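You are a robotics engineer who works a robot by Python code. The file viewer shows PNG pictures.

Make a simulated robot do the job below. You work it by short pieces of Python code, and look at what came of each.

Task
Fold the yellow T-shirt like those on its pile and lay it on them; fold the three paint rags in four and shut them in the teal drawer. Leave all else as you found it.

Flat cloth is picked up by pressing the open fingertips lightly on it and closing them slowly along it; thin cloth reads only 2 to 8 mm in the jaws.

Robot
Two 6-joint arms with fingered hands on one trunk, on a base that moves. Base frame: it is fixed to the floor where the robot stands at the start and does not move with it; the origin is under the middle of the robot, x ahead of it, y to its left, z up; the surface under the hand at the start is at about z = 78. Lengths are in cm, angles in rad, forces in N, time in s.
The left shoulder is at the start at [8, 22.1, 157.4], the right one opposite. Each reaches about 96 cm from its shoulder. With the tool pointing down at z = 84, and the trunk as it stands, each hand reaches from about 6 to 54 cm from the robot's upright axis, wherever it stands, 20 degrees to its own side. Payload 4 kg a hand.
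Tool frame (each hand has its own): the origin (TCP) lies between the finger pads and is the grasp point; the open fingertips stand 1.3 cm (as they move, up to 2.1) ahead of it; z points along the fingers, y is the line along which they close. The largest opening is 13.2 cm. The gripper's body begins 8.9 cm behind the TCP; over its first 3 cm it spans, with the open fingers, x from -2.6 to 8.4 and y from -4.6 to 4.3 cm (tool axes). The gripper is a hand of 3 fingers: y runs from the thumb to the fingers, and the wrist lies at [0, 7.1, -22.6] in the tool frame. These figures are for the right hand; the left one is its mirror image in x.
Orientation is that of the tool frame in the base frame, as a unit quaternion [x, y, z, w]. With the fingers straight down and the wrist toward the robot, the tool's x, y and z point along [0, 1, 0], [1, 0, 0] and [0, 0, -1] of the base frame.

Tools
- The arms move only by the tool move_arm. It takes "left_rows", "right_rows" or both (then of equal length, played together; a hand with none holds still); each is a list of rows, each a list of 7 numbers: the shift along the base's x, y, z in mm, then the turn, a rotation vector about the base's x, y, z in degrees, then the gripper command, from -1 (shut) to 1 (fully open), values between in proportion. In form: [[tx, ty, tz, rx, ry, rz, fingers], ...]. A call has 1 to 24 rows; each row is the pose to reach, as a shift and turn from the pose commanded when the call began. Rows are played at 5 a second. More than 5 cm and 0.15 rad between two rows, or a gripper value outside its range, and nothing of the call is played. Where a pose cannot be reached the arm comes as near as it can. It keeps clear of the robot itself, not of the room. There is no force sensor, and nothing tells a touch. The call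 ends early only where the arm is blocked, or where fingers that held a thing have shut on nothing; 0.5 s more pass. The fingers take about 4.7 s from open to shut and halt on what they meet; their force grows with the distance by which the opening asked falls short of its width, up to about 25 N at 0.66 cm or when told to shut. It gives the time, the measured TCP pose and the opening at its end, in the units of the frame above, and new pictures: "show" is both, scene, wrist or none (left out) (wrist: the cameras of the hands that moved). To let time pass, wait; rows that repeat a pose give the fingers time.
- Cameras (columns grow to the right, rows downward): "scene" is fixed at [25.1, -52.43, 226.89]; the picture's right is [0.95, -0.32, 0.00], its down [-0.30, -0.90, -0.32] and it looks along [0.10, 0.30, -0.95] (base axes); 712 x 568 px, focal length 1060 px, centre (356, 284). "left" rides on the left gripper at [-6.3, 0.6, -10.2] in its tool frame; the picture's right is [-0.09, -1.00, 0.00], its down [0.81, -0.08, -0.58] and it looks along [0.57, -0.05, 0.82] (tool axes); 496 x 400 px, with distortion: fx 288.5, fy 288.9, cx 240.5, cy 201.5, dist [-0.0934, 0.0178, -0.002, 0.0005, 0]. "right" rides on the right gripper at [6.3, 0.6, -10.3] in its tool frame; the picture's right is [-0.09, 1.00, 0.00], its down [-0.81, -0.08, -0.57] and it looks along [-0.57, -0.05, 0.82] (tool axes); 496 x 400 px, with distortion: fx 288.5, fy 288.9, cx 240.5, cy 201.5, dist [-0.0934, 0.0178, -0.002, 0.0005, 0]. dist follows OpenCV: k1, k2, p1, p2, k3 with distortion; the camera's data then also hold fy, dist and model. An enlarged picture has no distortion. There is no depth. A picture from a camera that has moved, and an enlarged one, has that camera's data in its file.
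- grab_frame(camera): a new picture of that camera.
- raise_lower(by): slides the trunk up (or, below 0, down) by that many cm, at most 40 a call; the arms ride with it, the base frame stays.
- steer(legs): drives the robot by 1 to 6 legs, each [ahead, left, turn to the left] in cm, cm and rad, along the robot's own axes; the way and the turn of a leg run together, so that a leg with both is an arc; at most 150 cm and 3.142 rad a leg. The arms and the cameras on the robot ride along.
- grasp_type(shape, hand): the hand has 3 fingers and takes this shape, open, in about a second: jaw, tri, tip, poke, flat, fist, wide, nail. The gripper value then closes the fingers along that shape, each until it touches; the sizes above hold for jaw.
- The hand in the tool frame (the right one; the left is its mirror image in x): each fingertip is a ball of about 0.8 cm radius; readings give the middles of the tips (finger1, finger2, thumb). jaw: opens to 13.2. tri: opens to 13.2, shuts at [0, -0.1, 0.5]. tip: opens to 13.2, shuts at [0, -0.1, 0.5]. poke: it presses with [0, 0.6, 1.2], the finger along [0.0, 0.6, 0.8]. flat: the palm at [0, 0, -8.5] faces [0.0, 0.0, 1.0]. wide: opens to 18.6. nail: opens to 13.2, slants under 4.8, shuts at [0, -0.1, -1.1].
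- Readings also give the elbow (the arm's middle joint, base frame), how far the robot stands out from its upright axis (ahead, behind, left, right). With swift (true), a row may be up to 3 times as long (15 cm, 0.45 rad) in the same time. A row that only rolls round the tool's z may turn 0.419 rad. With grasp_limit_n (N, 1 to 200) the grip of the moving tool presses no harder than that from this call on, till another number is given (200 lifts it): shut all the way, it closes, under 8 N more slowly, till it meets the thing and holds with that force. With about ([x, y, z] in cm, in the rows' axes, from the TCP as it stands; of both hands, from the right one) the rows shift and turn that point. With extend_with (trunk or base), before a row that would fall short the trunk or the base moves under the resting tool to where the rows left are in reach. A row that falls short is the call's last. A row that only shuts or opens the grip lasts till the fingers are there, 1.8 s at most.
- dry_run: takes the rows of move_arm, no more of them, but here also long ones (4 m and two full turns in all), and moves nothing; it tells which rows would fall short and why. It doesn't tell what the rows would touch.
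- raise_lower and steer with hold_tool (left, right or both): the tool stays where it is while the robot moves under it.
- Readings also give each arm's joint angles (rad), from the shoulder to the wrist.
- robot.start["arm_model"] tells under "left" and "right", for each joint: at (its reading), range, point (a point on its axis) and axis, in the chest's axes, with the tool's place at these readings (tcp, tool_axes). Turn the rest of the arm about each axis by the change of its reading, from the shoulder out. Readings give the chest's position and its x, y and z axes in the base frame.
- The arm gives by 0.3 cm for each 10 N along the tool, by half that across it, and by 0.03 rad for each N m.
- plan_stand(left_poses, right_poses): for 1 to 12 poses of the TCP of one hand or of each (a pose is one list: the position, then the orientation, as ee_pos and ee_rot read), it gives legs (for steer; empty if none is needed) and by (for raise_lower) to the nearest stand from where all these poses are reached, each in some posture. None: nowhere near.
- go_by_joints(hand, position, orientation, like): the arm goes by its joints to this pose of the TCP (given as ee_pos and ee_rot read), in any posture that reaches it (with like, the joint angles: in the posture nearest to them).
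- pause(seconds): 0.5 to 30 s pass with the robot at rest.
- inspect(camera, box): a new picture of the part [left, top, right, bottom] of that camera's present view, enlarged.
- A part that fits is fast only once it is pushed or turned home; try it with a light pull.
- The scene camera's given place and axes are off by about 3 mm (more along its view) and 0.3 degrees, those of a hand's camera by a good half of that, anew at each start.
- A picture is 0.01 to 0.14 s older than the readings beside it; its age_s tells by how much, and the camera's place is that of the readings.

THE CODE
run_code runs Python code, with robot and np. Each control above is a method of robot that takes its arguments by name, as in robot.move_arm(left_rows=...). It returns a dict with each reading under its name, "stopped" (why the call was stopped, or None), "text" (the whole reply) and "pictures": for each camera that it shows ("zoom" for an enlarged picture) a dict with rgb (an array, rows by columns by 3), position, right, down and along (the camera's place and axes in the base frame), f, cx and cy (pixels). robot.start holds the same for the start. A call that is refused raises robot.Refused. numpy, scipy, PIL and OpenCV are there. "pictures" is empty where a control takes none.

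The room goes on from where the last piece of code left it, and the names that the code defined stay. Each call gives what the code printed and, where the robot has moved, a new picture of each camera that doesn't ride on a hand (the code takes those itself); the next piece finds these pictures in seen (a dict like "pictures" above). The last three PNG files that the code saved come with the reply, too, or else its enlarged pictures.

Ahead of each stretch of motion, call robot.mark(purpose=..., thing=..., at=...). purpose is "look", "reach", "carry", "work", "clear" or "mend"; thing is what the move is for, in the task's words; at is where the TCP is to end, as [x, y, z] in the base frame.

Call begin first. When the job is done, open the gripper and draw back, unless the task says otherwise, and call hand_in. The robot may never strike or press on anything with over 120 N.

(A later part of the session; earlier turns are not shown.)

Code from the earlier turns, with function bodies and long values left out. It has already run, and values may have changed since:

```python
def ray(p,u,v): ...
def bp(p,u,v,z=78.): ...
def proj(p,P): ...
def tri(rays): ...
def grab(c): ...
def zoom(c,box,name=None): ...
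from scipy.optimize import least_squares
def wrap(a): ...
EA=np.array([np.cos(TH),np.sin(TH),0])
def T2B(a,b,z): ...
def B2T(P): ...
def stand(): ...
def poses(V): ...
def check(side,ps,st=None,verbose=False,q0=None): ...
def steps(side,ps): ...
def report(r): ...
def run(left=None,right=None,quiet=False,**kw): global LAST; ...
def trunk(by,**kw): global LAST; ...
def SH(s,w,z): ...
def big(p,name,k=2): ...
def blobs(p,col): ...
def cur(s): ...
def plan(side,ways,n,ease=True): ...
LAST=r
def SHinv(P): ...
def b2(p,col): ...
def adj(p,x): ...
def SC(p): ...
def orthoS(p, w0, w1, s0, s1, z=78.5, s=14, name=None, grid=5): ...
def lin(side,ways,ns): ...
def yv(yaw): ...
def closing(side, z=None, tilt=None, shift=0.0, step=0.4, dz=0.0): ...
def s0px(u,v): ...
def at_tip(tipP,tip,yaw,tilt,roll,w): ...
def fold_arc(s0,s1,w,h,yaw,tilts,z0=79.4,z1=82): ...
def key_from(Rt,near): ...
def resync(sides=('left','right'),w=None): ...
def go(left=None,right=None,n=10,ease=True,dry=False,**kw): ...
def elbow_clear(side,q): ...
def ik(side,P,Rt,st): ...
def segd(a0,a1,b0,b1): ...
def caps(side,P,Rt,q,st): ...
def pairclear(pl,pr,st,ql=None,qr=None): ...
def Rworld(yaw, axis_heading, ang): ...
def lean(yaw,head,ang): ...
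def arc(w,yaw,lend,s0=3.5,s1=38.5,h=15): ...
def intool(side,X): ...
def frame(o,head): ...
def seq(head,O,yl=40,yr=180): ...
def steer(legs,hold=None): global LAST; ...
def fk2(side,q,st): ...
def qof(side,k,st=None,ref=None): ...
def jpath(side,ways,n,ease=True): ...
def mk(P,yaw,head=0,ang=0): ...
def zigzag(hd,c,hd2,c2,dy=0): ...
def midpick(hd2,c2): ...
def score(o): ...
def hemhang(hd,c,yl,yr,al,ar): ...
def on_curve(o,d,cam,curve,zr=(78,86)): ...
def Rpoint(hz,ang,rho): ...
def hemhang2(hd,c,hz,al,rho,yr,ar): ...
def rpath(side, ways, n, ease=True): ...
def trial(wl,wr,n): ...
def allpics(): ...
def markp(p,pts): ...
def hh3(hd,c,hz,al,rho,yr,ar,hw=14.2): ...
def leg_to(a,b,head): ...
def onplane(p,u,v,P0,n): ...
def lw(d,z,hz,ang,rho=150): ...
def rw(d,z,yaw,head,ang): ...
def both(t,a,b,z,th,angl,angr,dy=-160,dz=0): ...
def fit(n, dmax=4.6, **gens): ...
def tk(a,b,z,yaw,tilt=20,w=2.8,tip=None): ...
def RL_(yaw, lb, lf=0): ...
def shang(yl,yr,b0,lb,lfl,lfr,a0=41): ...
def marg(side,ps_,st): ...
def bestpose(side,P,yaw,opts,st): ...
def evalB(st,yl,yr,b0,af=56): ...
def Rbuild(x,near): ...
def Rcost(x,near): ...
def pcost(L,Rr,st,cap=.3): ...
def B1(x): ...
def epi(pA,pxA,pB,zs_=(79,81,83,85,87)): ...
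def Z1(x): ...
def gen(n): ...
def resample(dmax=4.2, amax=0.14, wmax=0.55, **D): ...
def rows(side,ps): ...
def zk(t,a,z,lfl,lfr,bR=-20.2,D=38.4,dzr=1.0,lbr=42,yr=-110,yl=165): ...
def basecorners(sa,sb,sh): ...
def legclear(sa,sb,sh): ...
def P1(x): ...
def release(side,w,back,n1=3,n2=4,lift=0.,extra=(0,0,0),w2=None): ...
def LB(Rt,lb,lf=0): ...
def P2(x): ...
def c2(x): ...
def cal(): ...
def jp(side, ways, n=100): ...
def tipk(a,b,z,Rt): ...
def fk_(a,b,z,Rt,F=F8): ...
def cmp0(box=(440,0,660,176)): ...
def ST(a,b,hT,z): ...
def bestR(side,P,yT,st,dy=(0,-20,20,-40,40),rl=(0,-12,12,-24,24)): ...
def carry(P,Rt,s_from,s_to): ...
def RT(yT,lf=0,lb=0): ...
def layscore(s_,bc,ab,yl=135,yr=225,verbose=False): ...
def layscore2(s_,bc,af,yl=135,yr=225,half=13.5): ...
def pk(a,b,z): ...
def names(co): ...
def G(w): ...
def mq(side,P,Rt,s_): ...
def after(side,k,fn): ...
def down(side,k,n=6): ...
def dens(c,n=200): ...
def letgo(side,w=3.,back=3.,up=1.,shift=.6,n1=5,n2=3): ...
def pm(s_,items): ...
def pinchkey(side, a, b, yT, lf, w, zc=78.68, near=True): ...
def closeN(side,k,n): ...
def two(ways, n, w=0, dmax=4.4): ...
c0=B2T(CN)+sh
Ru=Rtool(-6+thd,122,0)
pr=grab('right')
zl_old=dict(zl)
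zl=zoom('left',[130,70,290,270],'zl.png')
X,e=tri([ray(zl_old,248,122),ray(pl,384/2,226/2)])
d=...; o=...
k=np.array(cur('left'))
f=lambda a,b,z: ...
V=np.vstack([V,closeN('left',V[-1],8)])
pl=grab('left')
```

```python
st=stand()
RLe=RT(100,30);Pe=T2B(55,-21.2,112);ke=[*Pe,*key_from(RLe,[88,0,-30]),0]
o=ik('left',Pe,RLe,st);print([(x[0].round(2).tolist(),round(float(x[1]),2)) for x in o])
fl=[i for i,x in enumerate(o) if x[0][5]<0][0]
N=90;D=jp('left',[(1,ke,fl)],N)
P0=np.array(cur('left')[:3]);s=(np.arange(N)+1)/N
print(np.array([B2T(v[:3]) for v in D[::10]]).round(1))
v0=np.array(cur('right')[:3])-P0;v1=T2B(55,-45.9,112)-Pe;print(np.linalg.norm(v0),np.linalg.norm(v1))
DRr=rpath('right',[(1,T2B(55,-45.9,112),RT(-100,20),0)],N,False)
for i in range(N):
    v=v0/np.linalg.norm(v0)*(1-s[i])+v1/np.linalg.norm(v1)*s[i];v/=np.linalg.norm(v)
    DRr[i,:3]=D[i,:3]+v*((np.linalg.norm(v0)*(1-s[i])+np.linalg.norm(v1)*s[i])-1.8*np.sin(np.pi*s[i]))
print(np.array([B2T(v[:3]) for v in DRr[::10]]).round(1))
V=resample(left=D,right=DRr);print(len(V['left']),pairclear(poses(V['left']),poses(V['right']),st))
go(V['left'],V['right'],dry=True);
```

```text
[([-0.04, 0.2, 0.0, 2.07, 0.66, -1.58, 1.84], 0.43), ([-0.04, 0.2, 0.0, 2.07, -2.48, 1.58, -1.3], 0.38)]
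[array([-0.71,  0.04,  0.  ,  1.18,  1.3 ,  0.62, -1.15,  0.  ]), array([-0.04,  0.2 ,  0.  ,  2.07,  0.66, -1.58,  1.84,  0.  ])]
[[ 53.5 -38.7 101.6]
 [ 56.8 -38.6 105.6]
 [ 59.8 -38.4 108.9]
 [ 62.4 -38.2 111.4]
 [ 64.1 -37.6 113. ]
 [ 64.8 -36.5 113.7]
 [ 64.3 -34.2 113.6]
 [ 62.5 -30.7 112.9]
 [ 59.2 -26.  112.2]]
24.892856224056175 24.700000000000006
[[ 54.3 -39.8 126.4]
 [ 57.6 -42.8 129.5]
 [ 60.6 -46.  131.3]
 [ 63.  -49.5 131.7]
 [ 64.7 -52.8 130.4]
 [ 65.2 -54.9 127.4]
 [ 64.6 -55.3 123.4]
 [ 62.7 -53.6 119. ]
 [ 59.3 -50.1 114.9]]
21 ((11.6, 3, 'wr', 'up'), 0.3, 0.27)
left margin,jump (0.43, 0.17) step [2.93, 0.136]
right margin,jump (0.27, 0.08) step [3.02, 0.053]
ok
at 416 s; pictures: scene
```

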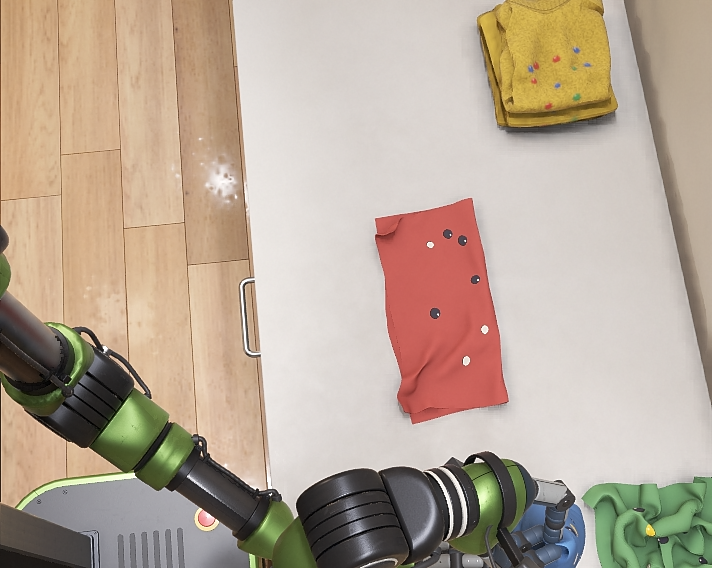

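```python
def jps(side,Pfun,Re,we,flip_sign,N=90,Pend=None):
    # wrist joints interpolated, arm joints solved so that the TCP follows Pfun(s)
    st=stand();k0=cur(side);q0=qof(side,k0,st,np.array(LAST[side+'_joint angles']))
    q1=[x[0] for x in ik(side,Pfun(1.),Re,st) if np.sign(x[0][5])==flip_sign][0];V=[];near=k0[3:6];q=q0.copy()
    for i in range(N):
        s=(i+1)/N;q=q.copy();q[4:]=q0[4:]+(q1[4:]-q0[4:])*s
        def f(x):
            qq=q.copy();qq[[0,1,3]]=x;return fk2(side,qq,st)[0]-Pfun(s)
        q[[0,1,3]]=least_squares(f,q[[0,1,3]]).x
        P,Rt=fk2(side,q,st);near=key_from(Rt,near);V.append([*P,*near,k0[6]+(we-k0[6])*s])
    return np.array(V)
D=jps('left',lambda s:P0+(Pe-P0)*s+np.array([0,0,2.5*np.sin(np.pi*s)]),RLe,0,-1,N)
for i in range(N):
    v=v0/np.linalg.norm(v0)*(1-s[i])+v1/np.linalg.norm(v1)*s[i];v/=np.linalg.norm(v)
    DRr[i,:3]=D[i,:3]+v*((np.linalg.norm(v0)*(1-s[i])+np.linalg.norm(v1)*s[i])-1.8*np.sin(np.pi*s[i]))
print(np.array([B2T(v[:3]) for v in DRr[::10]]).round(1))
V=resample(left=D,right=DRr);print(len(V['left']),pairclear(poses(V['left']),poses(V['right']),st))
robot.mark(purpose='work',thing='blue paint rag (spread it)',at=[float(x) for x in Pe])
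r=go(V['left'],V['right'])
pl=grab('left');big(pl,'l.png');pr=grab('right');big(pr,'r.png');zs=zoom('scene',[420,380,640,568],'zs.png')
```

```text
[[ 54.  -39.6 126.1]
 [ 54.2 -40.7 127.2]
 [ 54.3 -42.2 127.7]
 [ 54.5 -44.  127.4]
 [ 54.6 -45.8 125.9]
 [ 54.7 -47.2 123.5]
 [ 54.7 -47.9 120.5]
 [ 54.8 -47.7 117.3]
 [ 54.9 -47.  114.3]]
20 ((12.5, 2, 'wr', 'up'), 0.27, 0.26)
left margin,jump (0.4, 0.19) step [1.25, 0.137]
right margin,jump (0.26, 0.07) step [1.77, 0.056]
t 420.9 stopped None stand (-12.31, -32.93, -0.215, 147.99)
  left [ 49.3  -32.17 111.99] T [ 55. -21. 112.] err [ 0.02  0.17 -0.01] [-0.   0.1  0.1] w 0.37 [[-1.19, 0.57, 0.23], [1.21, 0.42, 0.17], [0.01, -0.44, 0.09]] q [-0.026, 0.195, 0.0, 2.075, 0.667, -1.58, 1.836]
  right [ 44.05 -56.32 112.15] T [ 55.  -45.7 112.2] err [-0.01  0.17  0.15] [ 0.1  0.1 -0.2] w 0.53 [[1.24, 0.43, 0.28], [-1.16, 0.37, 0.3], [0.01, -0.48, 0.04]] q [-0.103, 0.311, 0.0, 1.976, 0.639, -1.693, 2.0]
at 422 s; pictures: scene, l.png, r.png, zs.png
```

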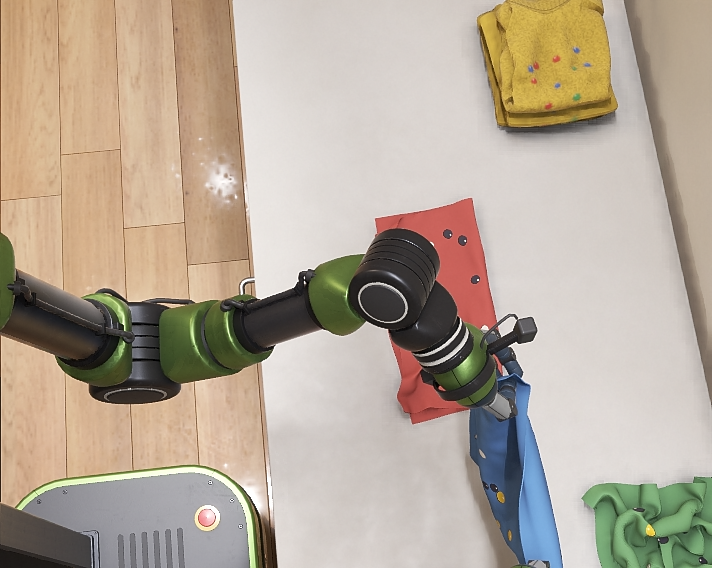

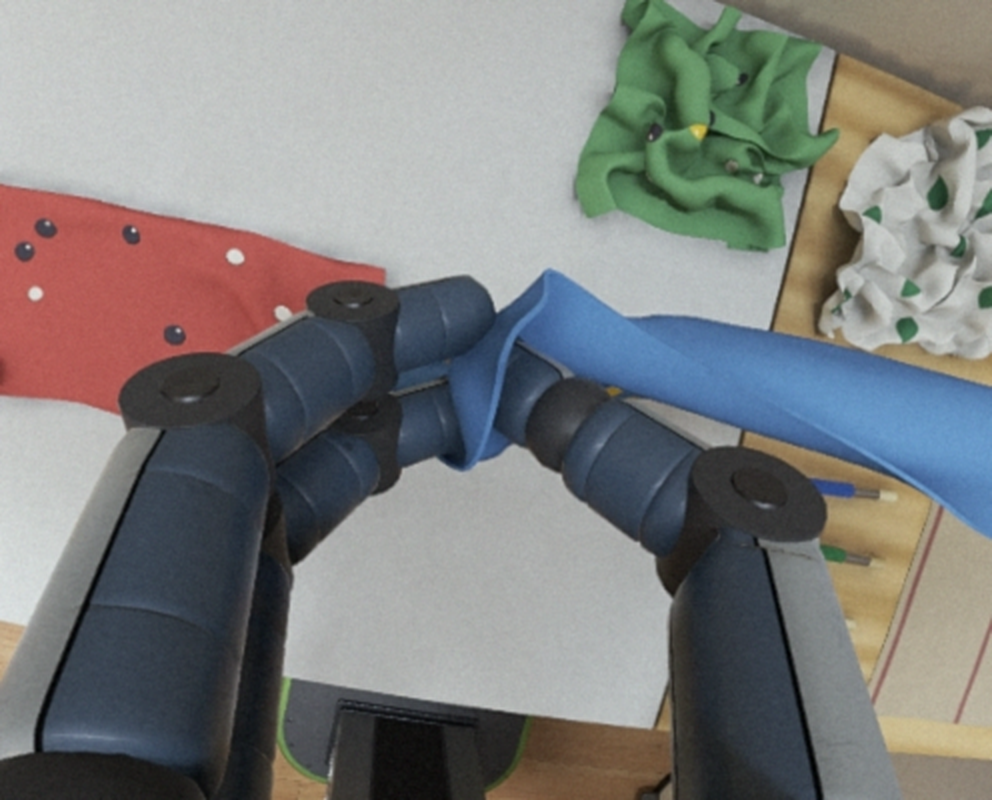

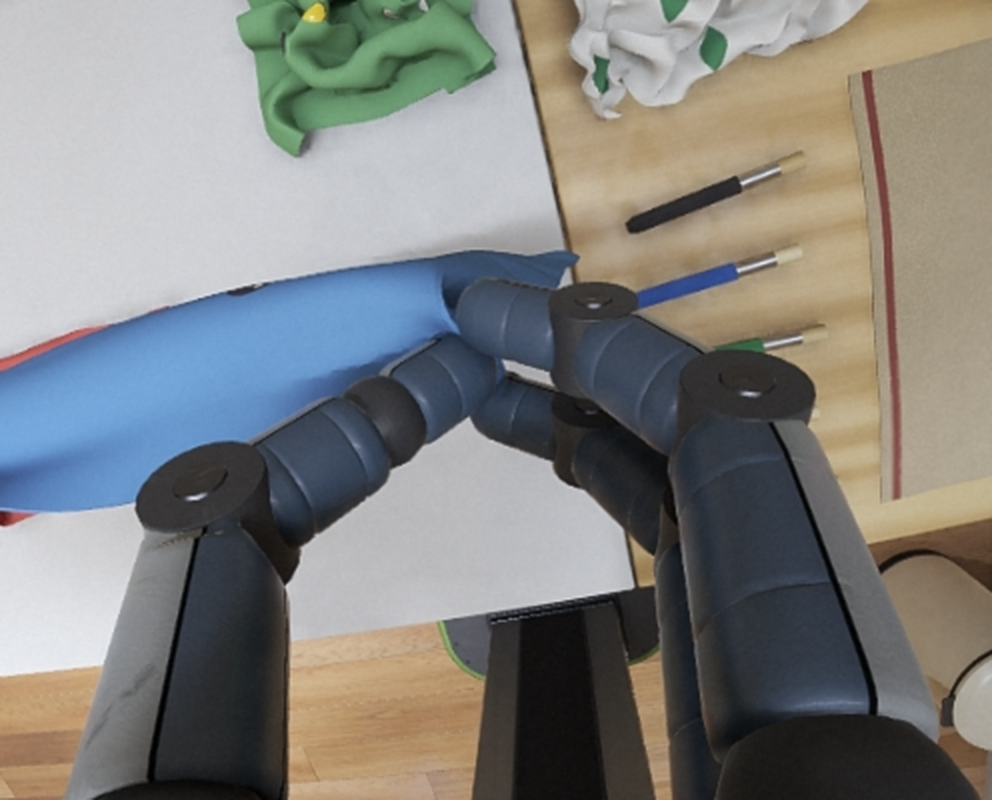

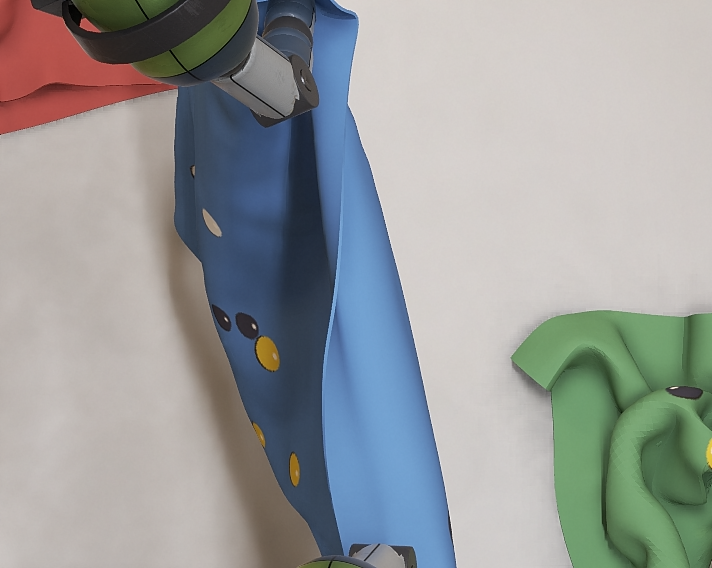

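```python
def rowsAB(L):
    # L: rows of (a,bc,z,half,lfL,yawL,lfR,yawR)
    out={'left':[],'right':[]}
    for s,sg,j in(('left',1,4),('right',-1,6)):
        near=cur(s)[3:6]
        for q in L:
            near=key_from(RT(q[j+1],q[j]),near);out[s].append([*T2B(q[0],q[1]+sg*q[3],q[2]),*near,0])
    return np.array(out['left']),np.array(out['right'])
L=[(50,-34.0,110.2,12.3,27,100,17,-100),(42.5,-34.4,107.3,12.3,20,100,12,-100),(35,-34.5,103.8,12.3,13,100,7,-101),(29,-34.5,99.3,12.3,7,100,2,-102),(25.5,-34.5,95.3,12.3,3,100,-2,-103),(24.2,-34.5,93.2,12.3,0,100,-4,-104),(24.2,-34.5,93.2,12.3,0,100,-4,-104)]
VL,VR=rowsAB(L)
robot.mark(purpose='work',thing='blue paint rag (first fold)',at=[float(x) for x in T2B(43,-46.7,80.5)])
r=go(VL,VR,swift=True)
pl=grab('left');big(pl,'l.png');pr=grab('right');big(pr,'r.png');zs=zoom('scene',[235,380,455,568],'zs.png')
```

```text
left margin,jump (0.19, 0.17) step [8.28, 0.122]
right margin,jump (0.23, 0.19) step [8.28, 0.089]
t 424.5 stopped None stand (-12.32, -32.93, -0.215, 147.99)
  left [ 19.02 -26.69  93.17] T [ 24.2 -22.1  93.2] err [ 0.06  0.12 -0.03] [-0.  -0.1  0. ] w 0.35 [[-1.19, 0.57, 0.23], [1.21, 0.42, 0.17], [0.08, -0.38, 0.15]] q [-0.108, -0.483, 0.0, 2.243, 0.665, -1.536, 1.909]
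  right [ 13.82 -50.76  93.26] T [ 24.2 -46.7  93.3] err [0.06 0.1  0.06] [-0.1  0.  -0.2] w 0.48 [[1.24, 0.43, 0.28], [-1.16, 0.37, 0.3], [0.01, -0.48, 0.04]] q [-0.164, -0.44, 0.0, 2.222, 0.642, -1.536, 2.061]
at 425 s; pictures: scene, l.png, r.png, zs.png
```

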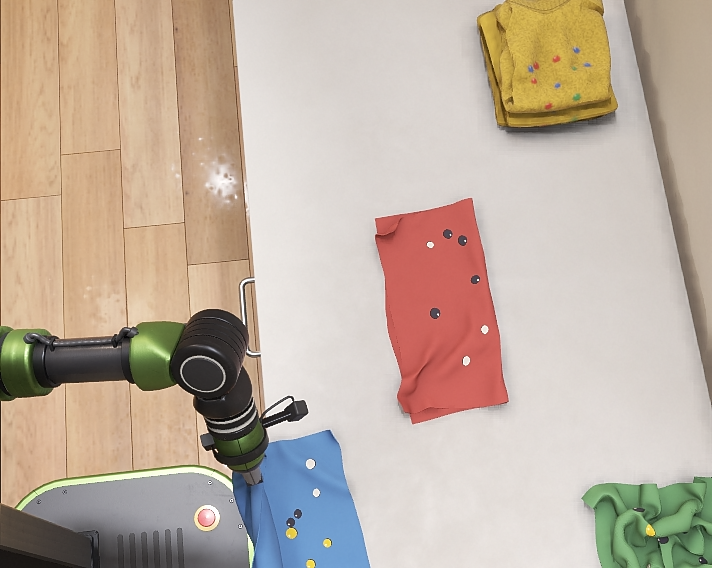

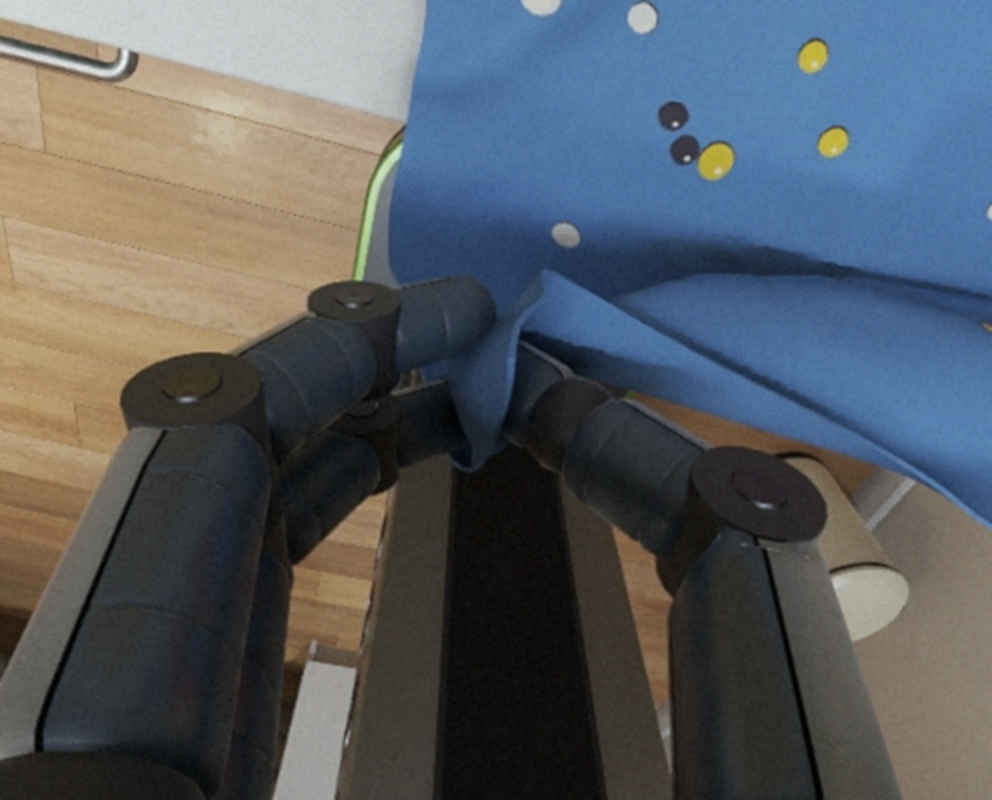

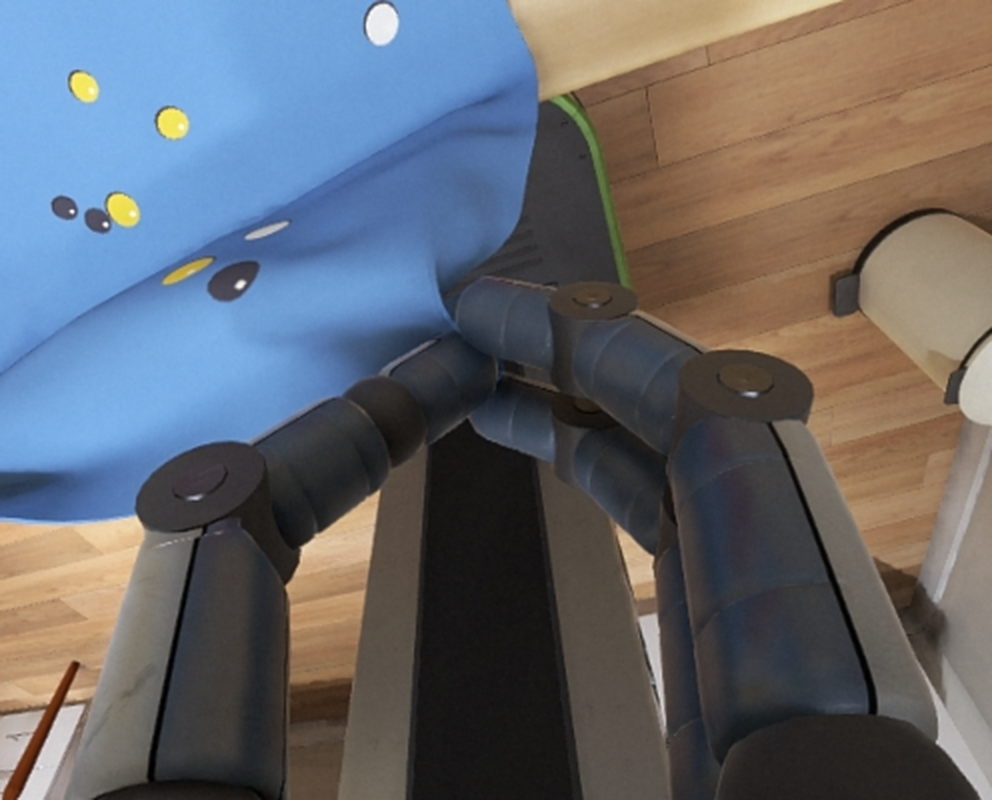

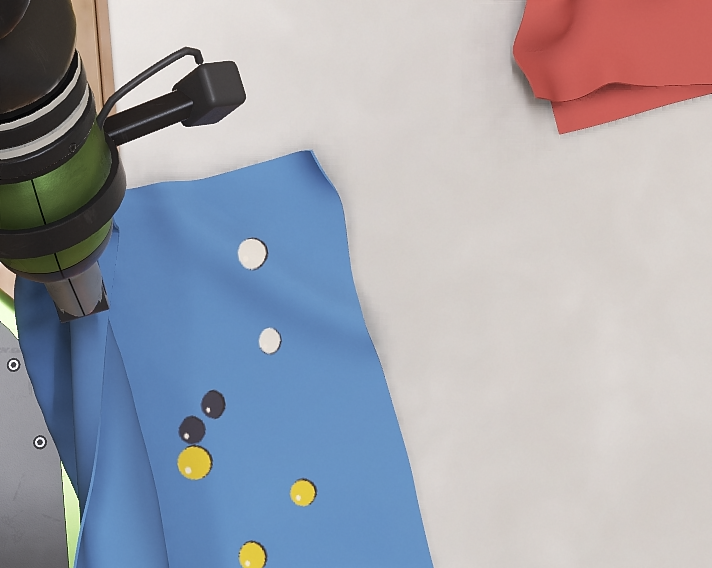

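```python
robot.mark(purpose='mend',thing='blue paint rag (draw it flat over the table edge)',at=[float(x) for x in T2B(14,-46.7,93)])
r=steer([[-10,0,0]]);cal()
pl=grab('left');big(pl,'l.png');pr=grab('right');big(pr,'r.png');zs=zoom('scene',[135,380,355,568],'zs.png')
```

```text
t 426.6 stopped None stand (-22.49, -30.86, -0.22, 147.99)
  left [  9.39 -24.67  93.13] T [ 14.4 -22.1  93.1] err [ 0.57  0.23 -0.07] [0.1 0.3 0.2] w 0.35 [[-1.19, 0.57, 0.23], [1.21, 0.42, 0.17], [0.08, -0.38, 0.15]] q [-0.108, -0.478, 0.0, 2.241, 0.665, -1.541, 1.915]
  right [  4.2  -48.63  93.25] T [ 14.4 -46.6  93.2] err [0.7  0.29 0.05] [ 0.1  0.3 -0. ] w 0.4 [[1.2, 0.56, 0.31], [-1.16, 0.37, 0.3], [0.01, -0.48, 0.04]] q [-0.168, -0.436, 0.0, 2.22, 0.642, -1.539, 2.068]
at 428 s; pictures: scene, l.png, r.png, zs.png
```

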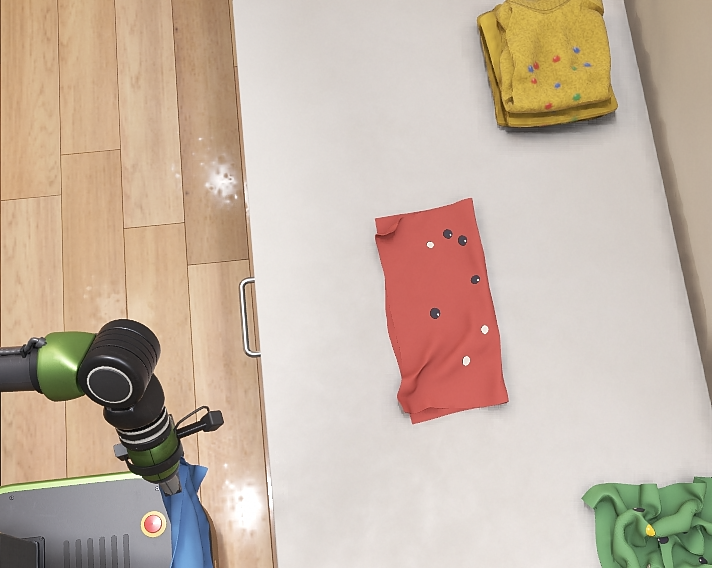

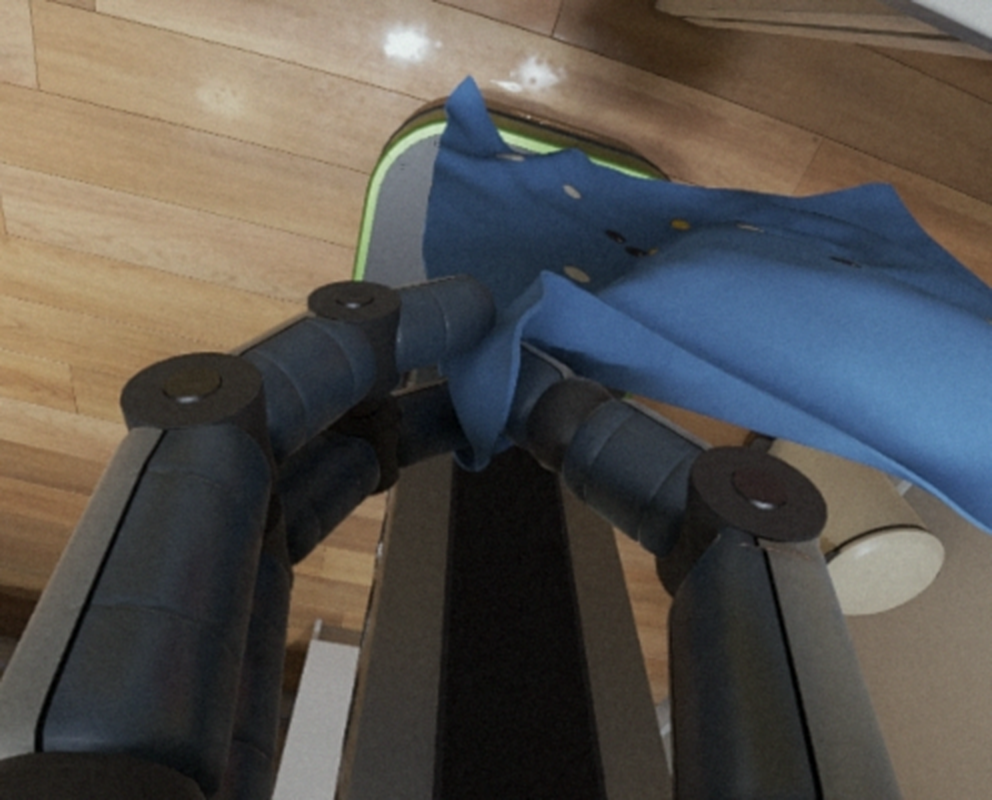

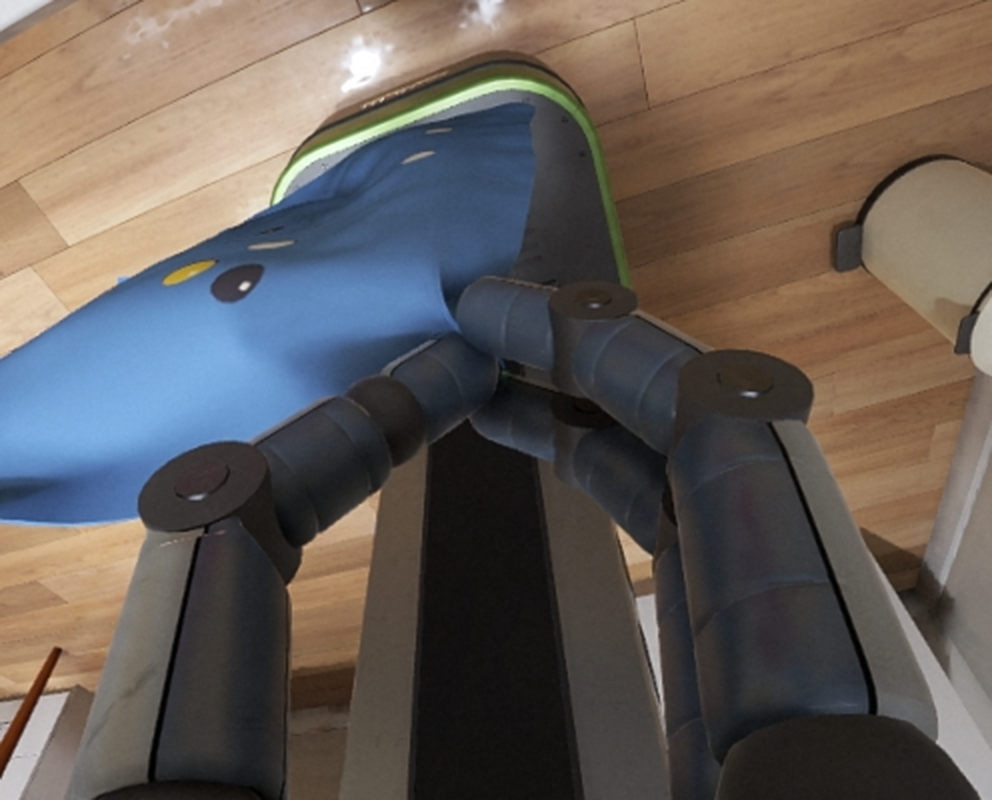

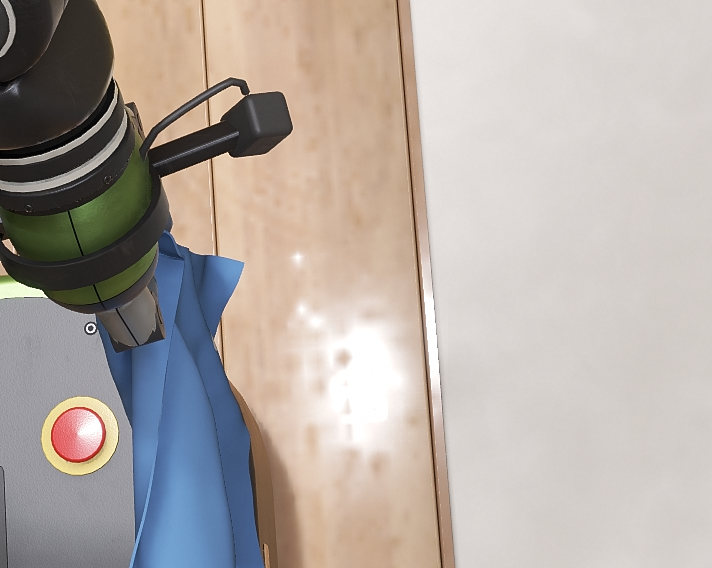

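```python
def twoLR(ways,n,dmax=4.0):
    # ways: (t,a,bc,z,half,lfL,yawL,lfR,yawR)
    f=lambda sg,j:[(q[0],T2B(q[1],q[2]+sg*q[4],q[3]),RT(q[j+1],q[j]),0) for q in ways]
    return fit(n,dmax=dmax,left=lambda n:rpath('left',f(1,5),n),right=lambda n:rpath('right',f(-1,7),n))
V=twoLR([(.5,32,-34.8,91,12.25,15,98,3,-100),(1,48.6,-34.8,93,12.25,30,95,10,-97)],12)
robot.mark(purpose='work',thing='blue paint rag (first fold)',at=[float(x) for x in T2B(30.5,-47,80.5)])
r=go(V['left'],V['right'])
pl=grab('left');big(pl,'l.png');pr=grab('right');big(pr,'r.png');zs=zoom('scene',[255,380,475,568],'zs.png')
```

```text
left margin,jump (0.25, 0.07) step [3.61, 0.053]
right margin,jump (0.28, 0.09) step [3.62, 0.029]
t 431.2 stopped None stand (-22.5, -30.86, -0.22, 147.99)
  left [ 42.66 -32.29  93.01] T [ 48.5 -22.5  93. ] err [-0.08  0.02  0.01] [0.2 0.3 0. ] w 0.33 [[-1.19, 0.57, 0.23], [1.22, 0.41, 0.34], [-0.01, -0.37, 0.08]] q [-0.058, 0.15, 0.0, 1.559, 0.717, -1.187, 1.433]
  right [ 37.43 -56.21  93.09] T [ 48.5 -47.   93.1] err [-0.13  0.05  0.09] [-0.2  0.2  0.1] w 0.4 [[1.22, 0.41, 0.33], [-1.14, 0.42, 0.36], [0.01, -0.48, 0.04]] q [-0.065, 0.354, 0.0, 1.363, 0.679, -1.435, 1.689]
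at 431 s; pictures: scene, l.png, r.png, zs.png
```

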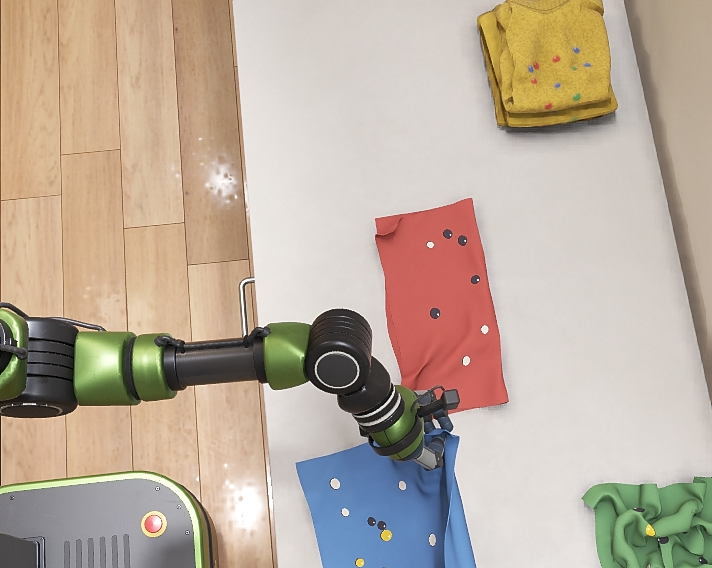

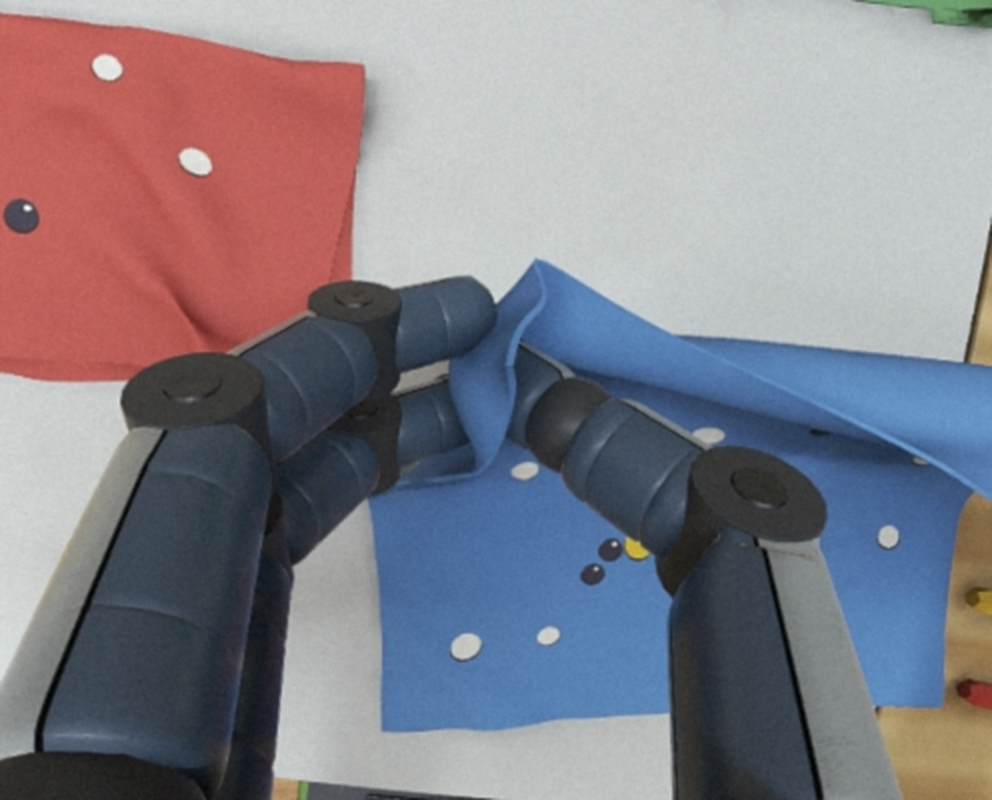

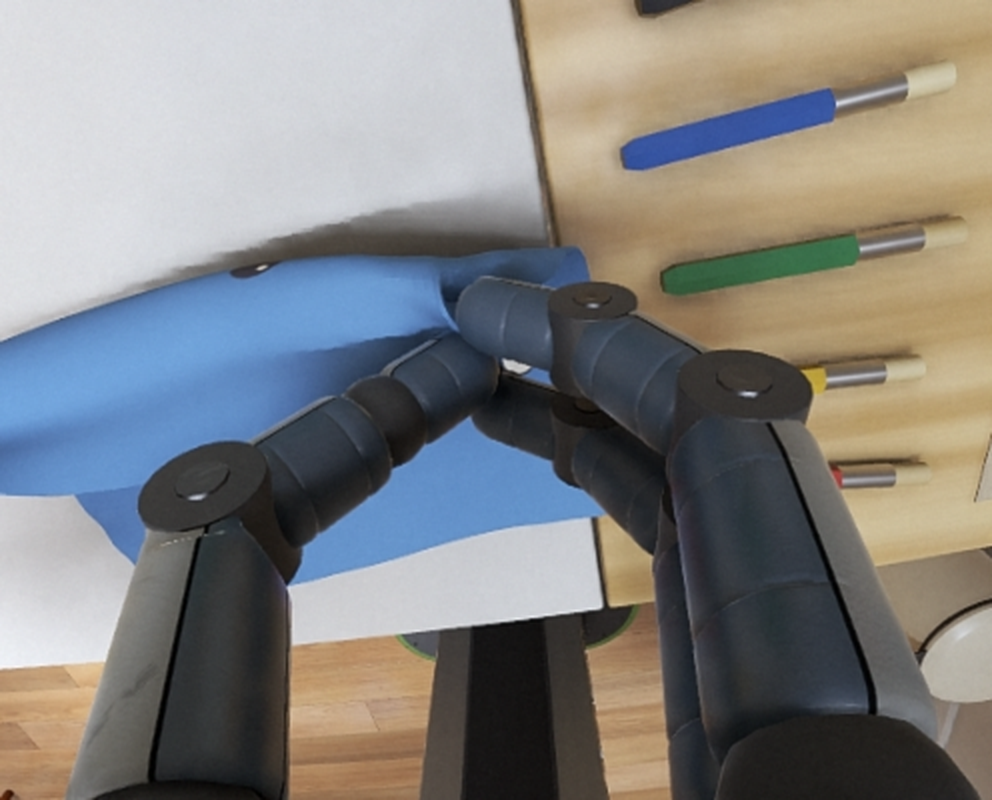

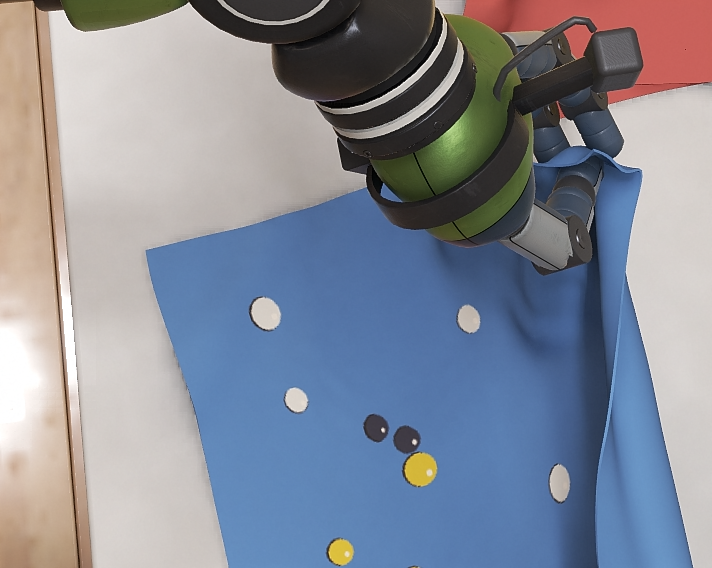

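```python
S_=SC(zs)
for nm,c,px,z in[('NL',S_,(146,251),78.2),('NL',pl,(382/2,731/2),78.2),('NR',pl,(941/2,706/2),78.2),('sideL',S_,(360,192),78.2),('sideR',pl,(960/2,515/2),78.3),('hem',pr,(590/2,517/2),78.2),('hem mid',pl,(600/2,716/2),78.2),('yellow brush',pl,(966/2,600/2),78.5),('red brush',pl,(956/2,690/2),78.5),('green brush',pr,(660/2,280/2),78.5),('blue brush',pr,(620/2,155/2),78.5),('sideR far',pr,(583/2,248/2),79.5),('red fold',pl,(364/2,64/2),78.7),('table edge',pr,(603/2,608/2),78)]:print(nm,B2T(bp(c,*px,z)).round(1))
X,e=tri([ray(S_,642,169),ray(pl,538/2,259/2)]);print('L tip',B2T(X).round(1),e)
```

```text
NL [ 29.6 -22.   78.2]
NL [ 29.2 -21.8  78.2]
NR [ 32.9 -53.8  78.2]
sideL [ 39.8 -20.3  78.2]
sideR [ 44.3 -51.4  78.3]
hem [ 32.9 -49.5  78.2]
hem mid [ 31.2 -32.9  78.2]
yellow brush [ 39.6 -53.1  78.5]
red brush [ 34.1 -54.2  78.5]
green brush [ 45.4 -54.2  78.5]
blue brush [ 51.  -53.   78.5]
sideR far [ 47.7 -50.9  79.5]
red fold [ 60.6 -16.6  78.7]
table edge [ 25.8 -49.4  78. ]
L tip [ 51.1 -23.3  93.1] [0.1396510640203904, 0.13965106402038543]
at 431 s; pictures: none, as the robot has not moved
```

```python
wl=[(.3,T2B(44,-23.3,91.7),RT(96,36),0),(.68,T2B(38.3,-24.2,88.5),RT(96,45,-4),0),(1,T2B(34.3,-24.8,84.0),RT(97,52,-8),0)]
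wr=[(.3,T2B(45,-47.8,92.4),RT(-93,7),0),(.68,T2B(39.8,-48.6,89),RT(-88,2),0),(1,T2B(35.8,-49.2,84.0),RT(-84,-3),0)]
r=go(rpath('left',wl,8),rpath('right',wr,8))
pl=grab('left');big(pl,'l.png');pr=grab('right');big(pr,'r.png');zs=zoom('scene',[255,380,475,568],'zs.png')
```

```text
left margin,jump (0.29, 0.23) step [3.02, 0.075]
right margin,jump (0.38, 0.06) step [3.13, 0.058]
t 433.4 stopped None stand (-22.5, -30.86, -0.22, 147.99)
  left [ 28.26 -31.43  84.01] T [ 34.3 -24.7  84. ] err [-0.02  0.06  0.01] [0.1 0.4 0.2] w 0.33 [[-1.19, 0.57, 0.23], [1.22, 0.41, 0.34], [-0.01, -0.37, 0.08]] q [-0.094, -0.302, 0.0, 1.543, 1.433, -0.719, 0.508]
  right [ 24.41 -55.63  84.04] T [ 35.6 -49.2  84. ] err [-0.18  0.02  0.04] [ 0.1  0.5 -0.1] w 0.4 [[1.22, 0.41, 0.33], [-1.19, 0.42, 0.29], [0.01, -0.48, 0.04]] q [-0.023, 0.194, 0.0, 1.332, 0.698, -1.637, 1.515]
at 434 s; pictures: scene, l.png, r.png, zs.png
```

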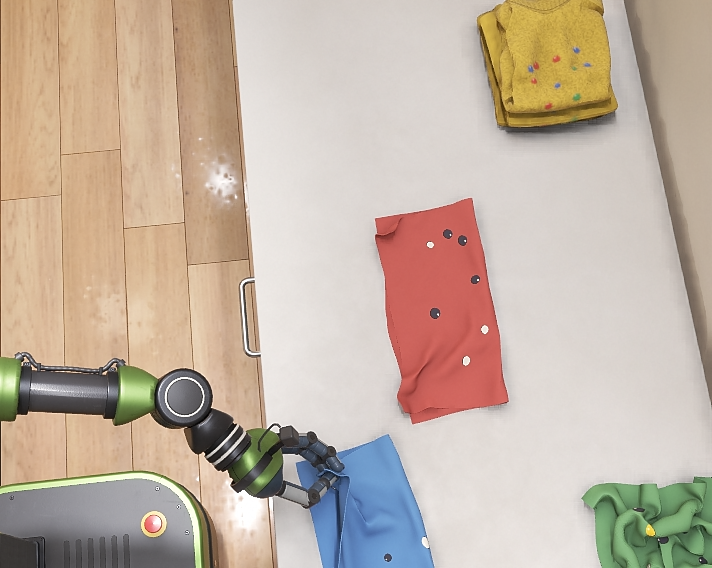

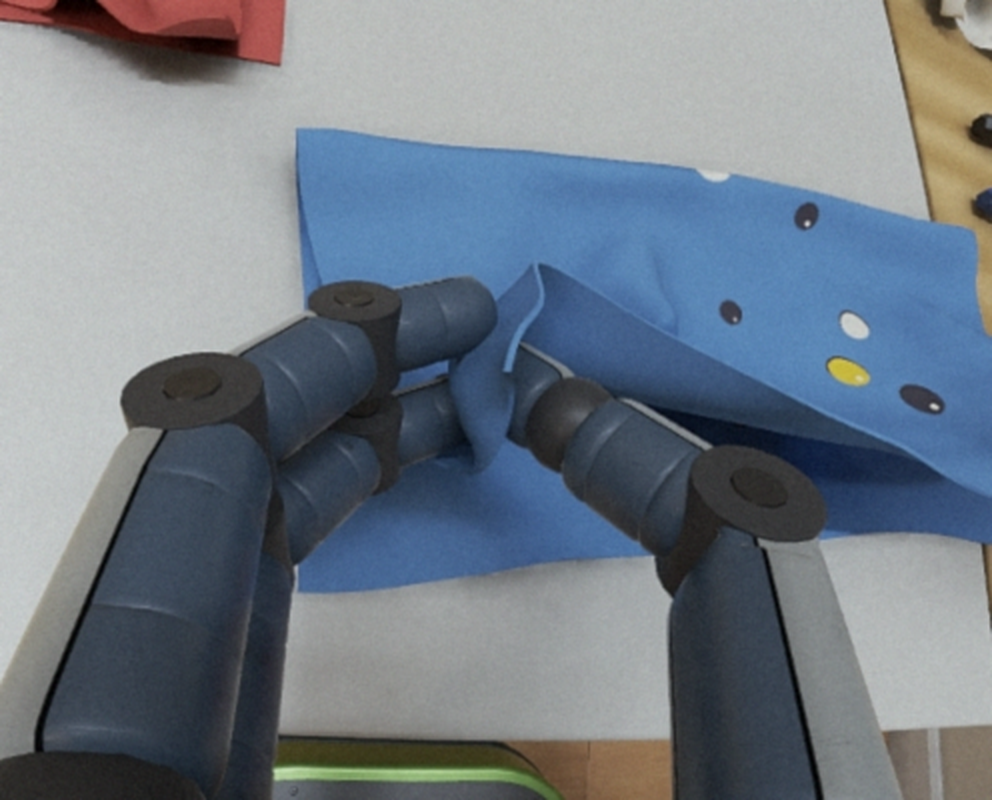

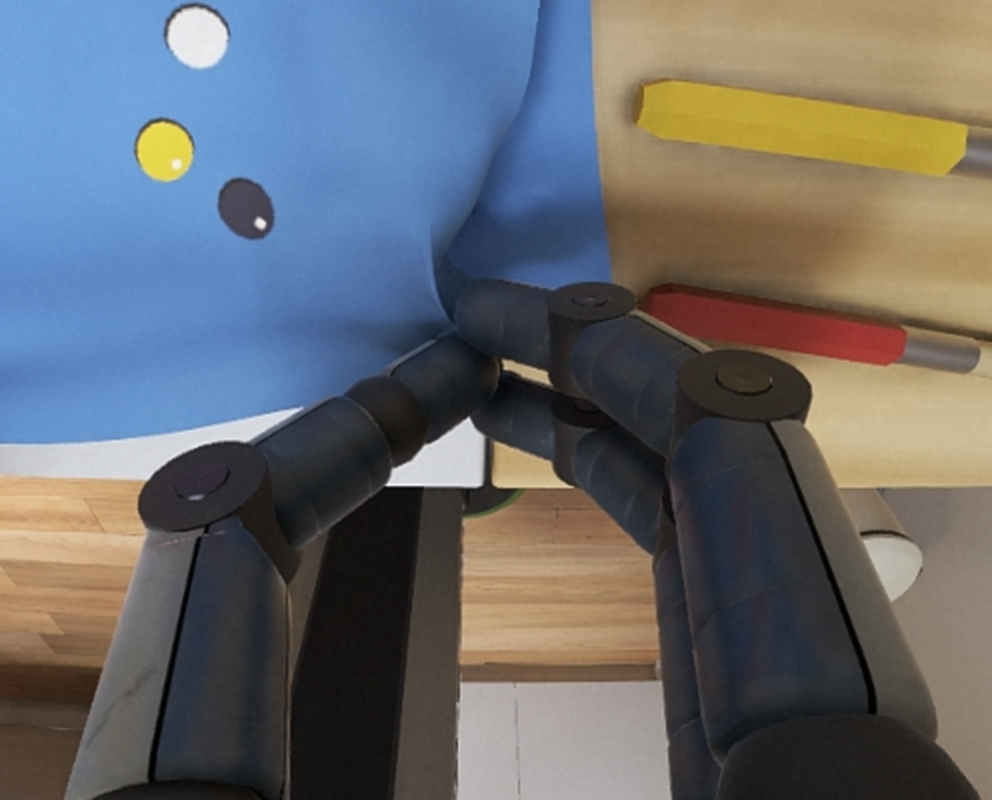

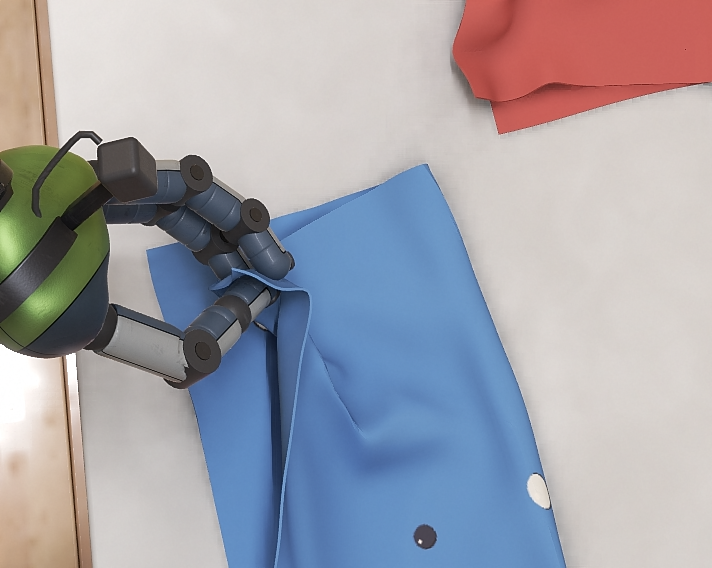

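```python
S_=SC(zs)
for nm,c,px,z in[('foldL',S_,(427,165),78.7),('foldL',pl,(297/2,129/2),78.7),('foldR',pl,(975/2,230/2),78.7),('fold mid',pl,(715/2,169/2),78.8),('NL',pl,(299/2,592/2),78.2),('hem',pl,(900/2,531/2),78.2),('side R',pr,(608/2,270/2),78.2),('side R',pr,(592/2,10/2),78.2),('top side R',pr,(538/2,10/2),78.6)]:print(nm,B2T(bp(c,*px,z)).round(1))
X,e=tri([ray(S_,309,291),ray(pl,535/2,264/2)]);print('L tip',B2T(X).round(1),e)
print([B2T(bp(pr,20/2,443/2,z)).round(1) for z in(81,82,83)])
```

```text
foldL [ 43.  -19.5  78.7]
foldL [ 43.3 -19.3  78.7]
foldR [ 48.7 -51.9  78.7]
fold mid [ 46.6 -35.2  78.8]
NL [ 29.2 -21.7  78.2]
hem [ 32.8 -44.   78.2]
side R [ 35.1 -53.1  78.2]
side R [ 41.7 -51.8  78.2]
top side R [ 41.6 -50.5  78.6]
L tip [ 36.8 -25.6  84.4] [0.06669636764074921, 0.06669636764073919]
[array([ 30.4, -34.5,  81. ]), array([ 31.4, -35.7,  82. ]), array([ 32.3, -36.8,  83. ])]
at 434 s; pictures: none, as the robot has not moved
```

```python
wl=[(1,T2B(31.6,-25.0,80.8),RT(98,54,-10),0)];wr=[(1,T2B(34.6,-49.3,80.0),RT(-83,-3),0)]
VL=rpath('left',wl,4);VR=rpath('right',wr,4)
VL2=after('left',VL[-1],lambda:letgo('left',3,3,1.2,.4));VR2=after('right',VR[-1],lambda:letgo('right',2.2,3,1.0,.6))
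r=go(VL,VR)
robot.mark(purpose='clear',thing='blue paint rag',at=[float(x) for x in VR2[-1][:3]])
r=go(VL2,VR2)
pl=grab('left');big(pl,'l.png');pr=grab('right');big(pr,'r.png');zs=zoom('scene',[255,380,475,568],'zs.png')
```

```text
left margin,jump (0.28, 0.09) step [1.4, 0.019]
right margin,jump (0.39, 0.04) step [1.39, 0.006]
t 434.9 stopped None stand (-22.5, -30.86, -0.22, 148.0)
  left [ 25.54 -31.05  80.78] T [ 31.5 -25.   80.8] err [-0.06  0.06 -0.02] [0.  0.4 0.3] w 0.31 [[-1.19, 0.57, 0.23], [1.22, 0.41, 0.34], [-0.01, -0.37, 0.08]] q [-0.093, -0.318, 0.0, 1.408, 1.682, -0.735, 0.227]
  right [ 23.27 -55.49  80.16] T [ 34.5 -49.3  80.2] err [-0.13  0.01  0.16] [-0.   0.3 -0.1] w 0.42 [[1.22, 0.41, 0.33], [-1.19, 0.42, 0.29], [-0.04, -0.49, 0.09]] q [-0.021, 0.187, 0.0, 1.227, 0.693, -1.559, 1.424]
left margin,jump (0.22, 0.06) step [1.27, 0.0]
right margin,jump (0.35, 0.05) step [1.33, 0.0]
t 437.0 stopped None stand (-22.5, -30.86, -0.22, 147.99)
  left [ 23.33 -29.74  83.65] T [ 29.1 -24.1  83.6] err [-0.09  0.05 -0.07] [0.1 0.4 0.3] w 2.99 [[-1.21, 2.28, 0.46], [1.22, 2.35, 0.51], [-0.01, -2.41, 0.45]] q [-0.061, -0.419, 0.0, 1.576, 1.593, -0.759, 0.328]
  right [ 23.3  -56.09  84.05] T [ 34.6 -49.9  84. ] err [-0.2   0.04  0.05] [-0.   0.1  0. ] w 2.11 [[1.15, 1.9, 0.54], [-1.21, 1.93, 0.5], [0.01, -2.0, 0.36]] q [-0.009, 0.166, 0.0, 1.368, 0.695, -1.66, 1.492]
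at 437 s; pictures: scene, l.png, r.png, zs.png
```

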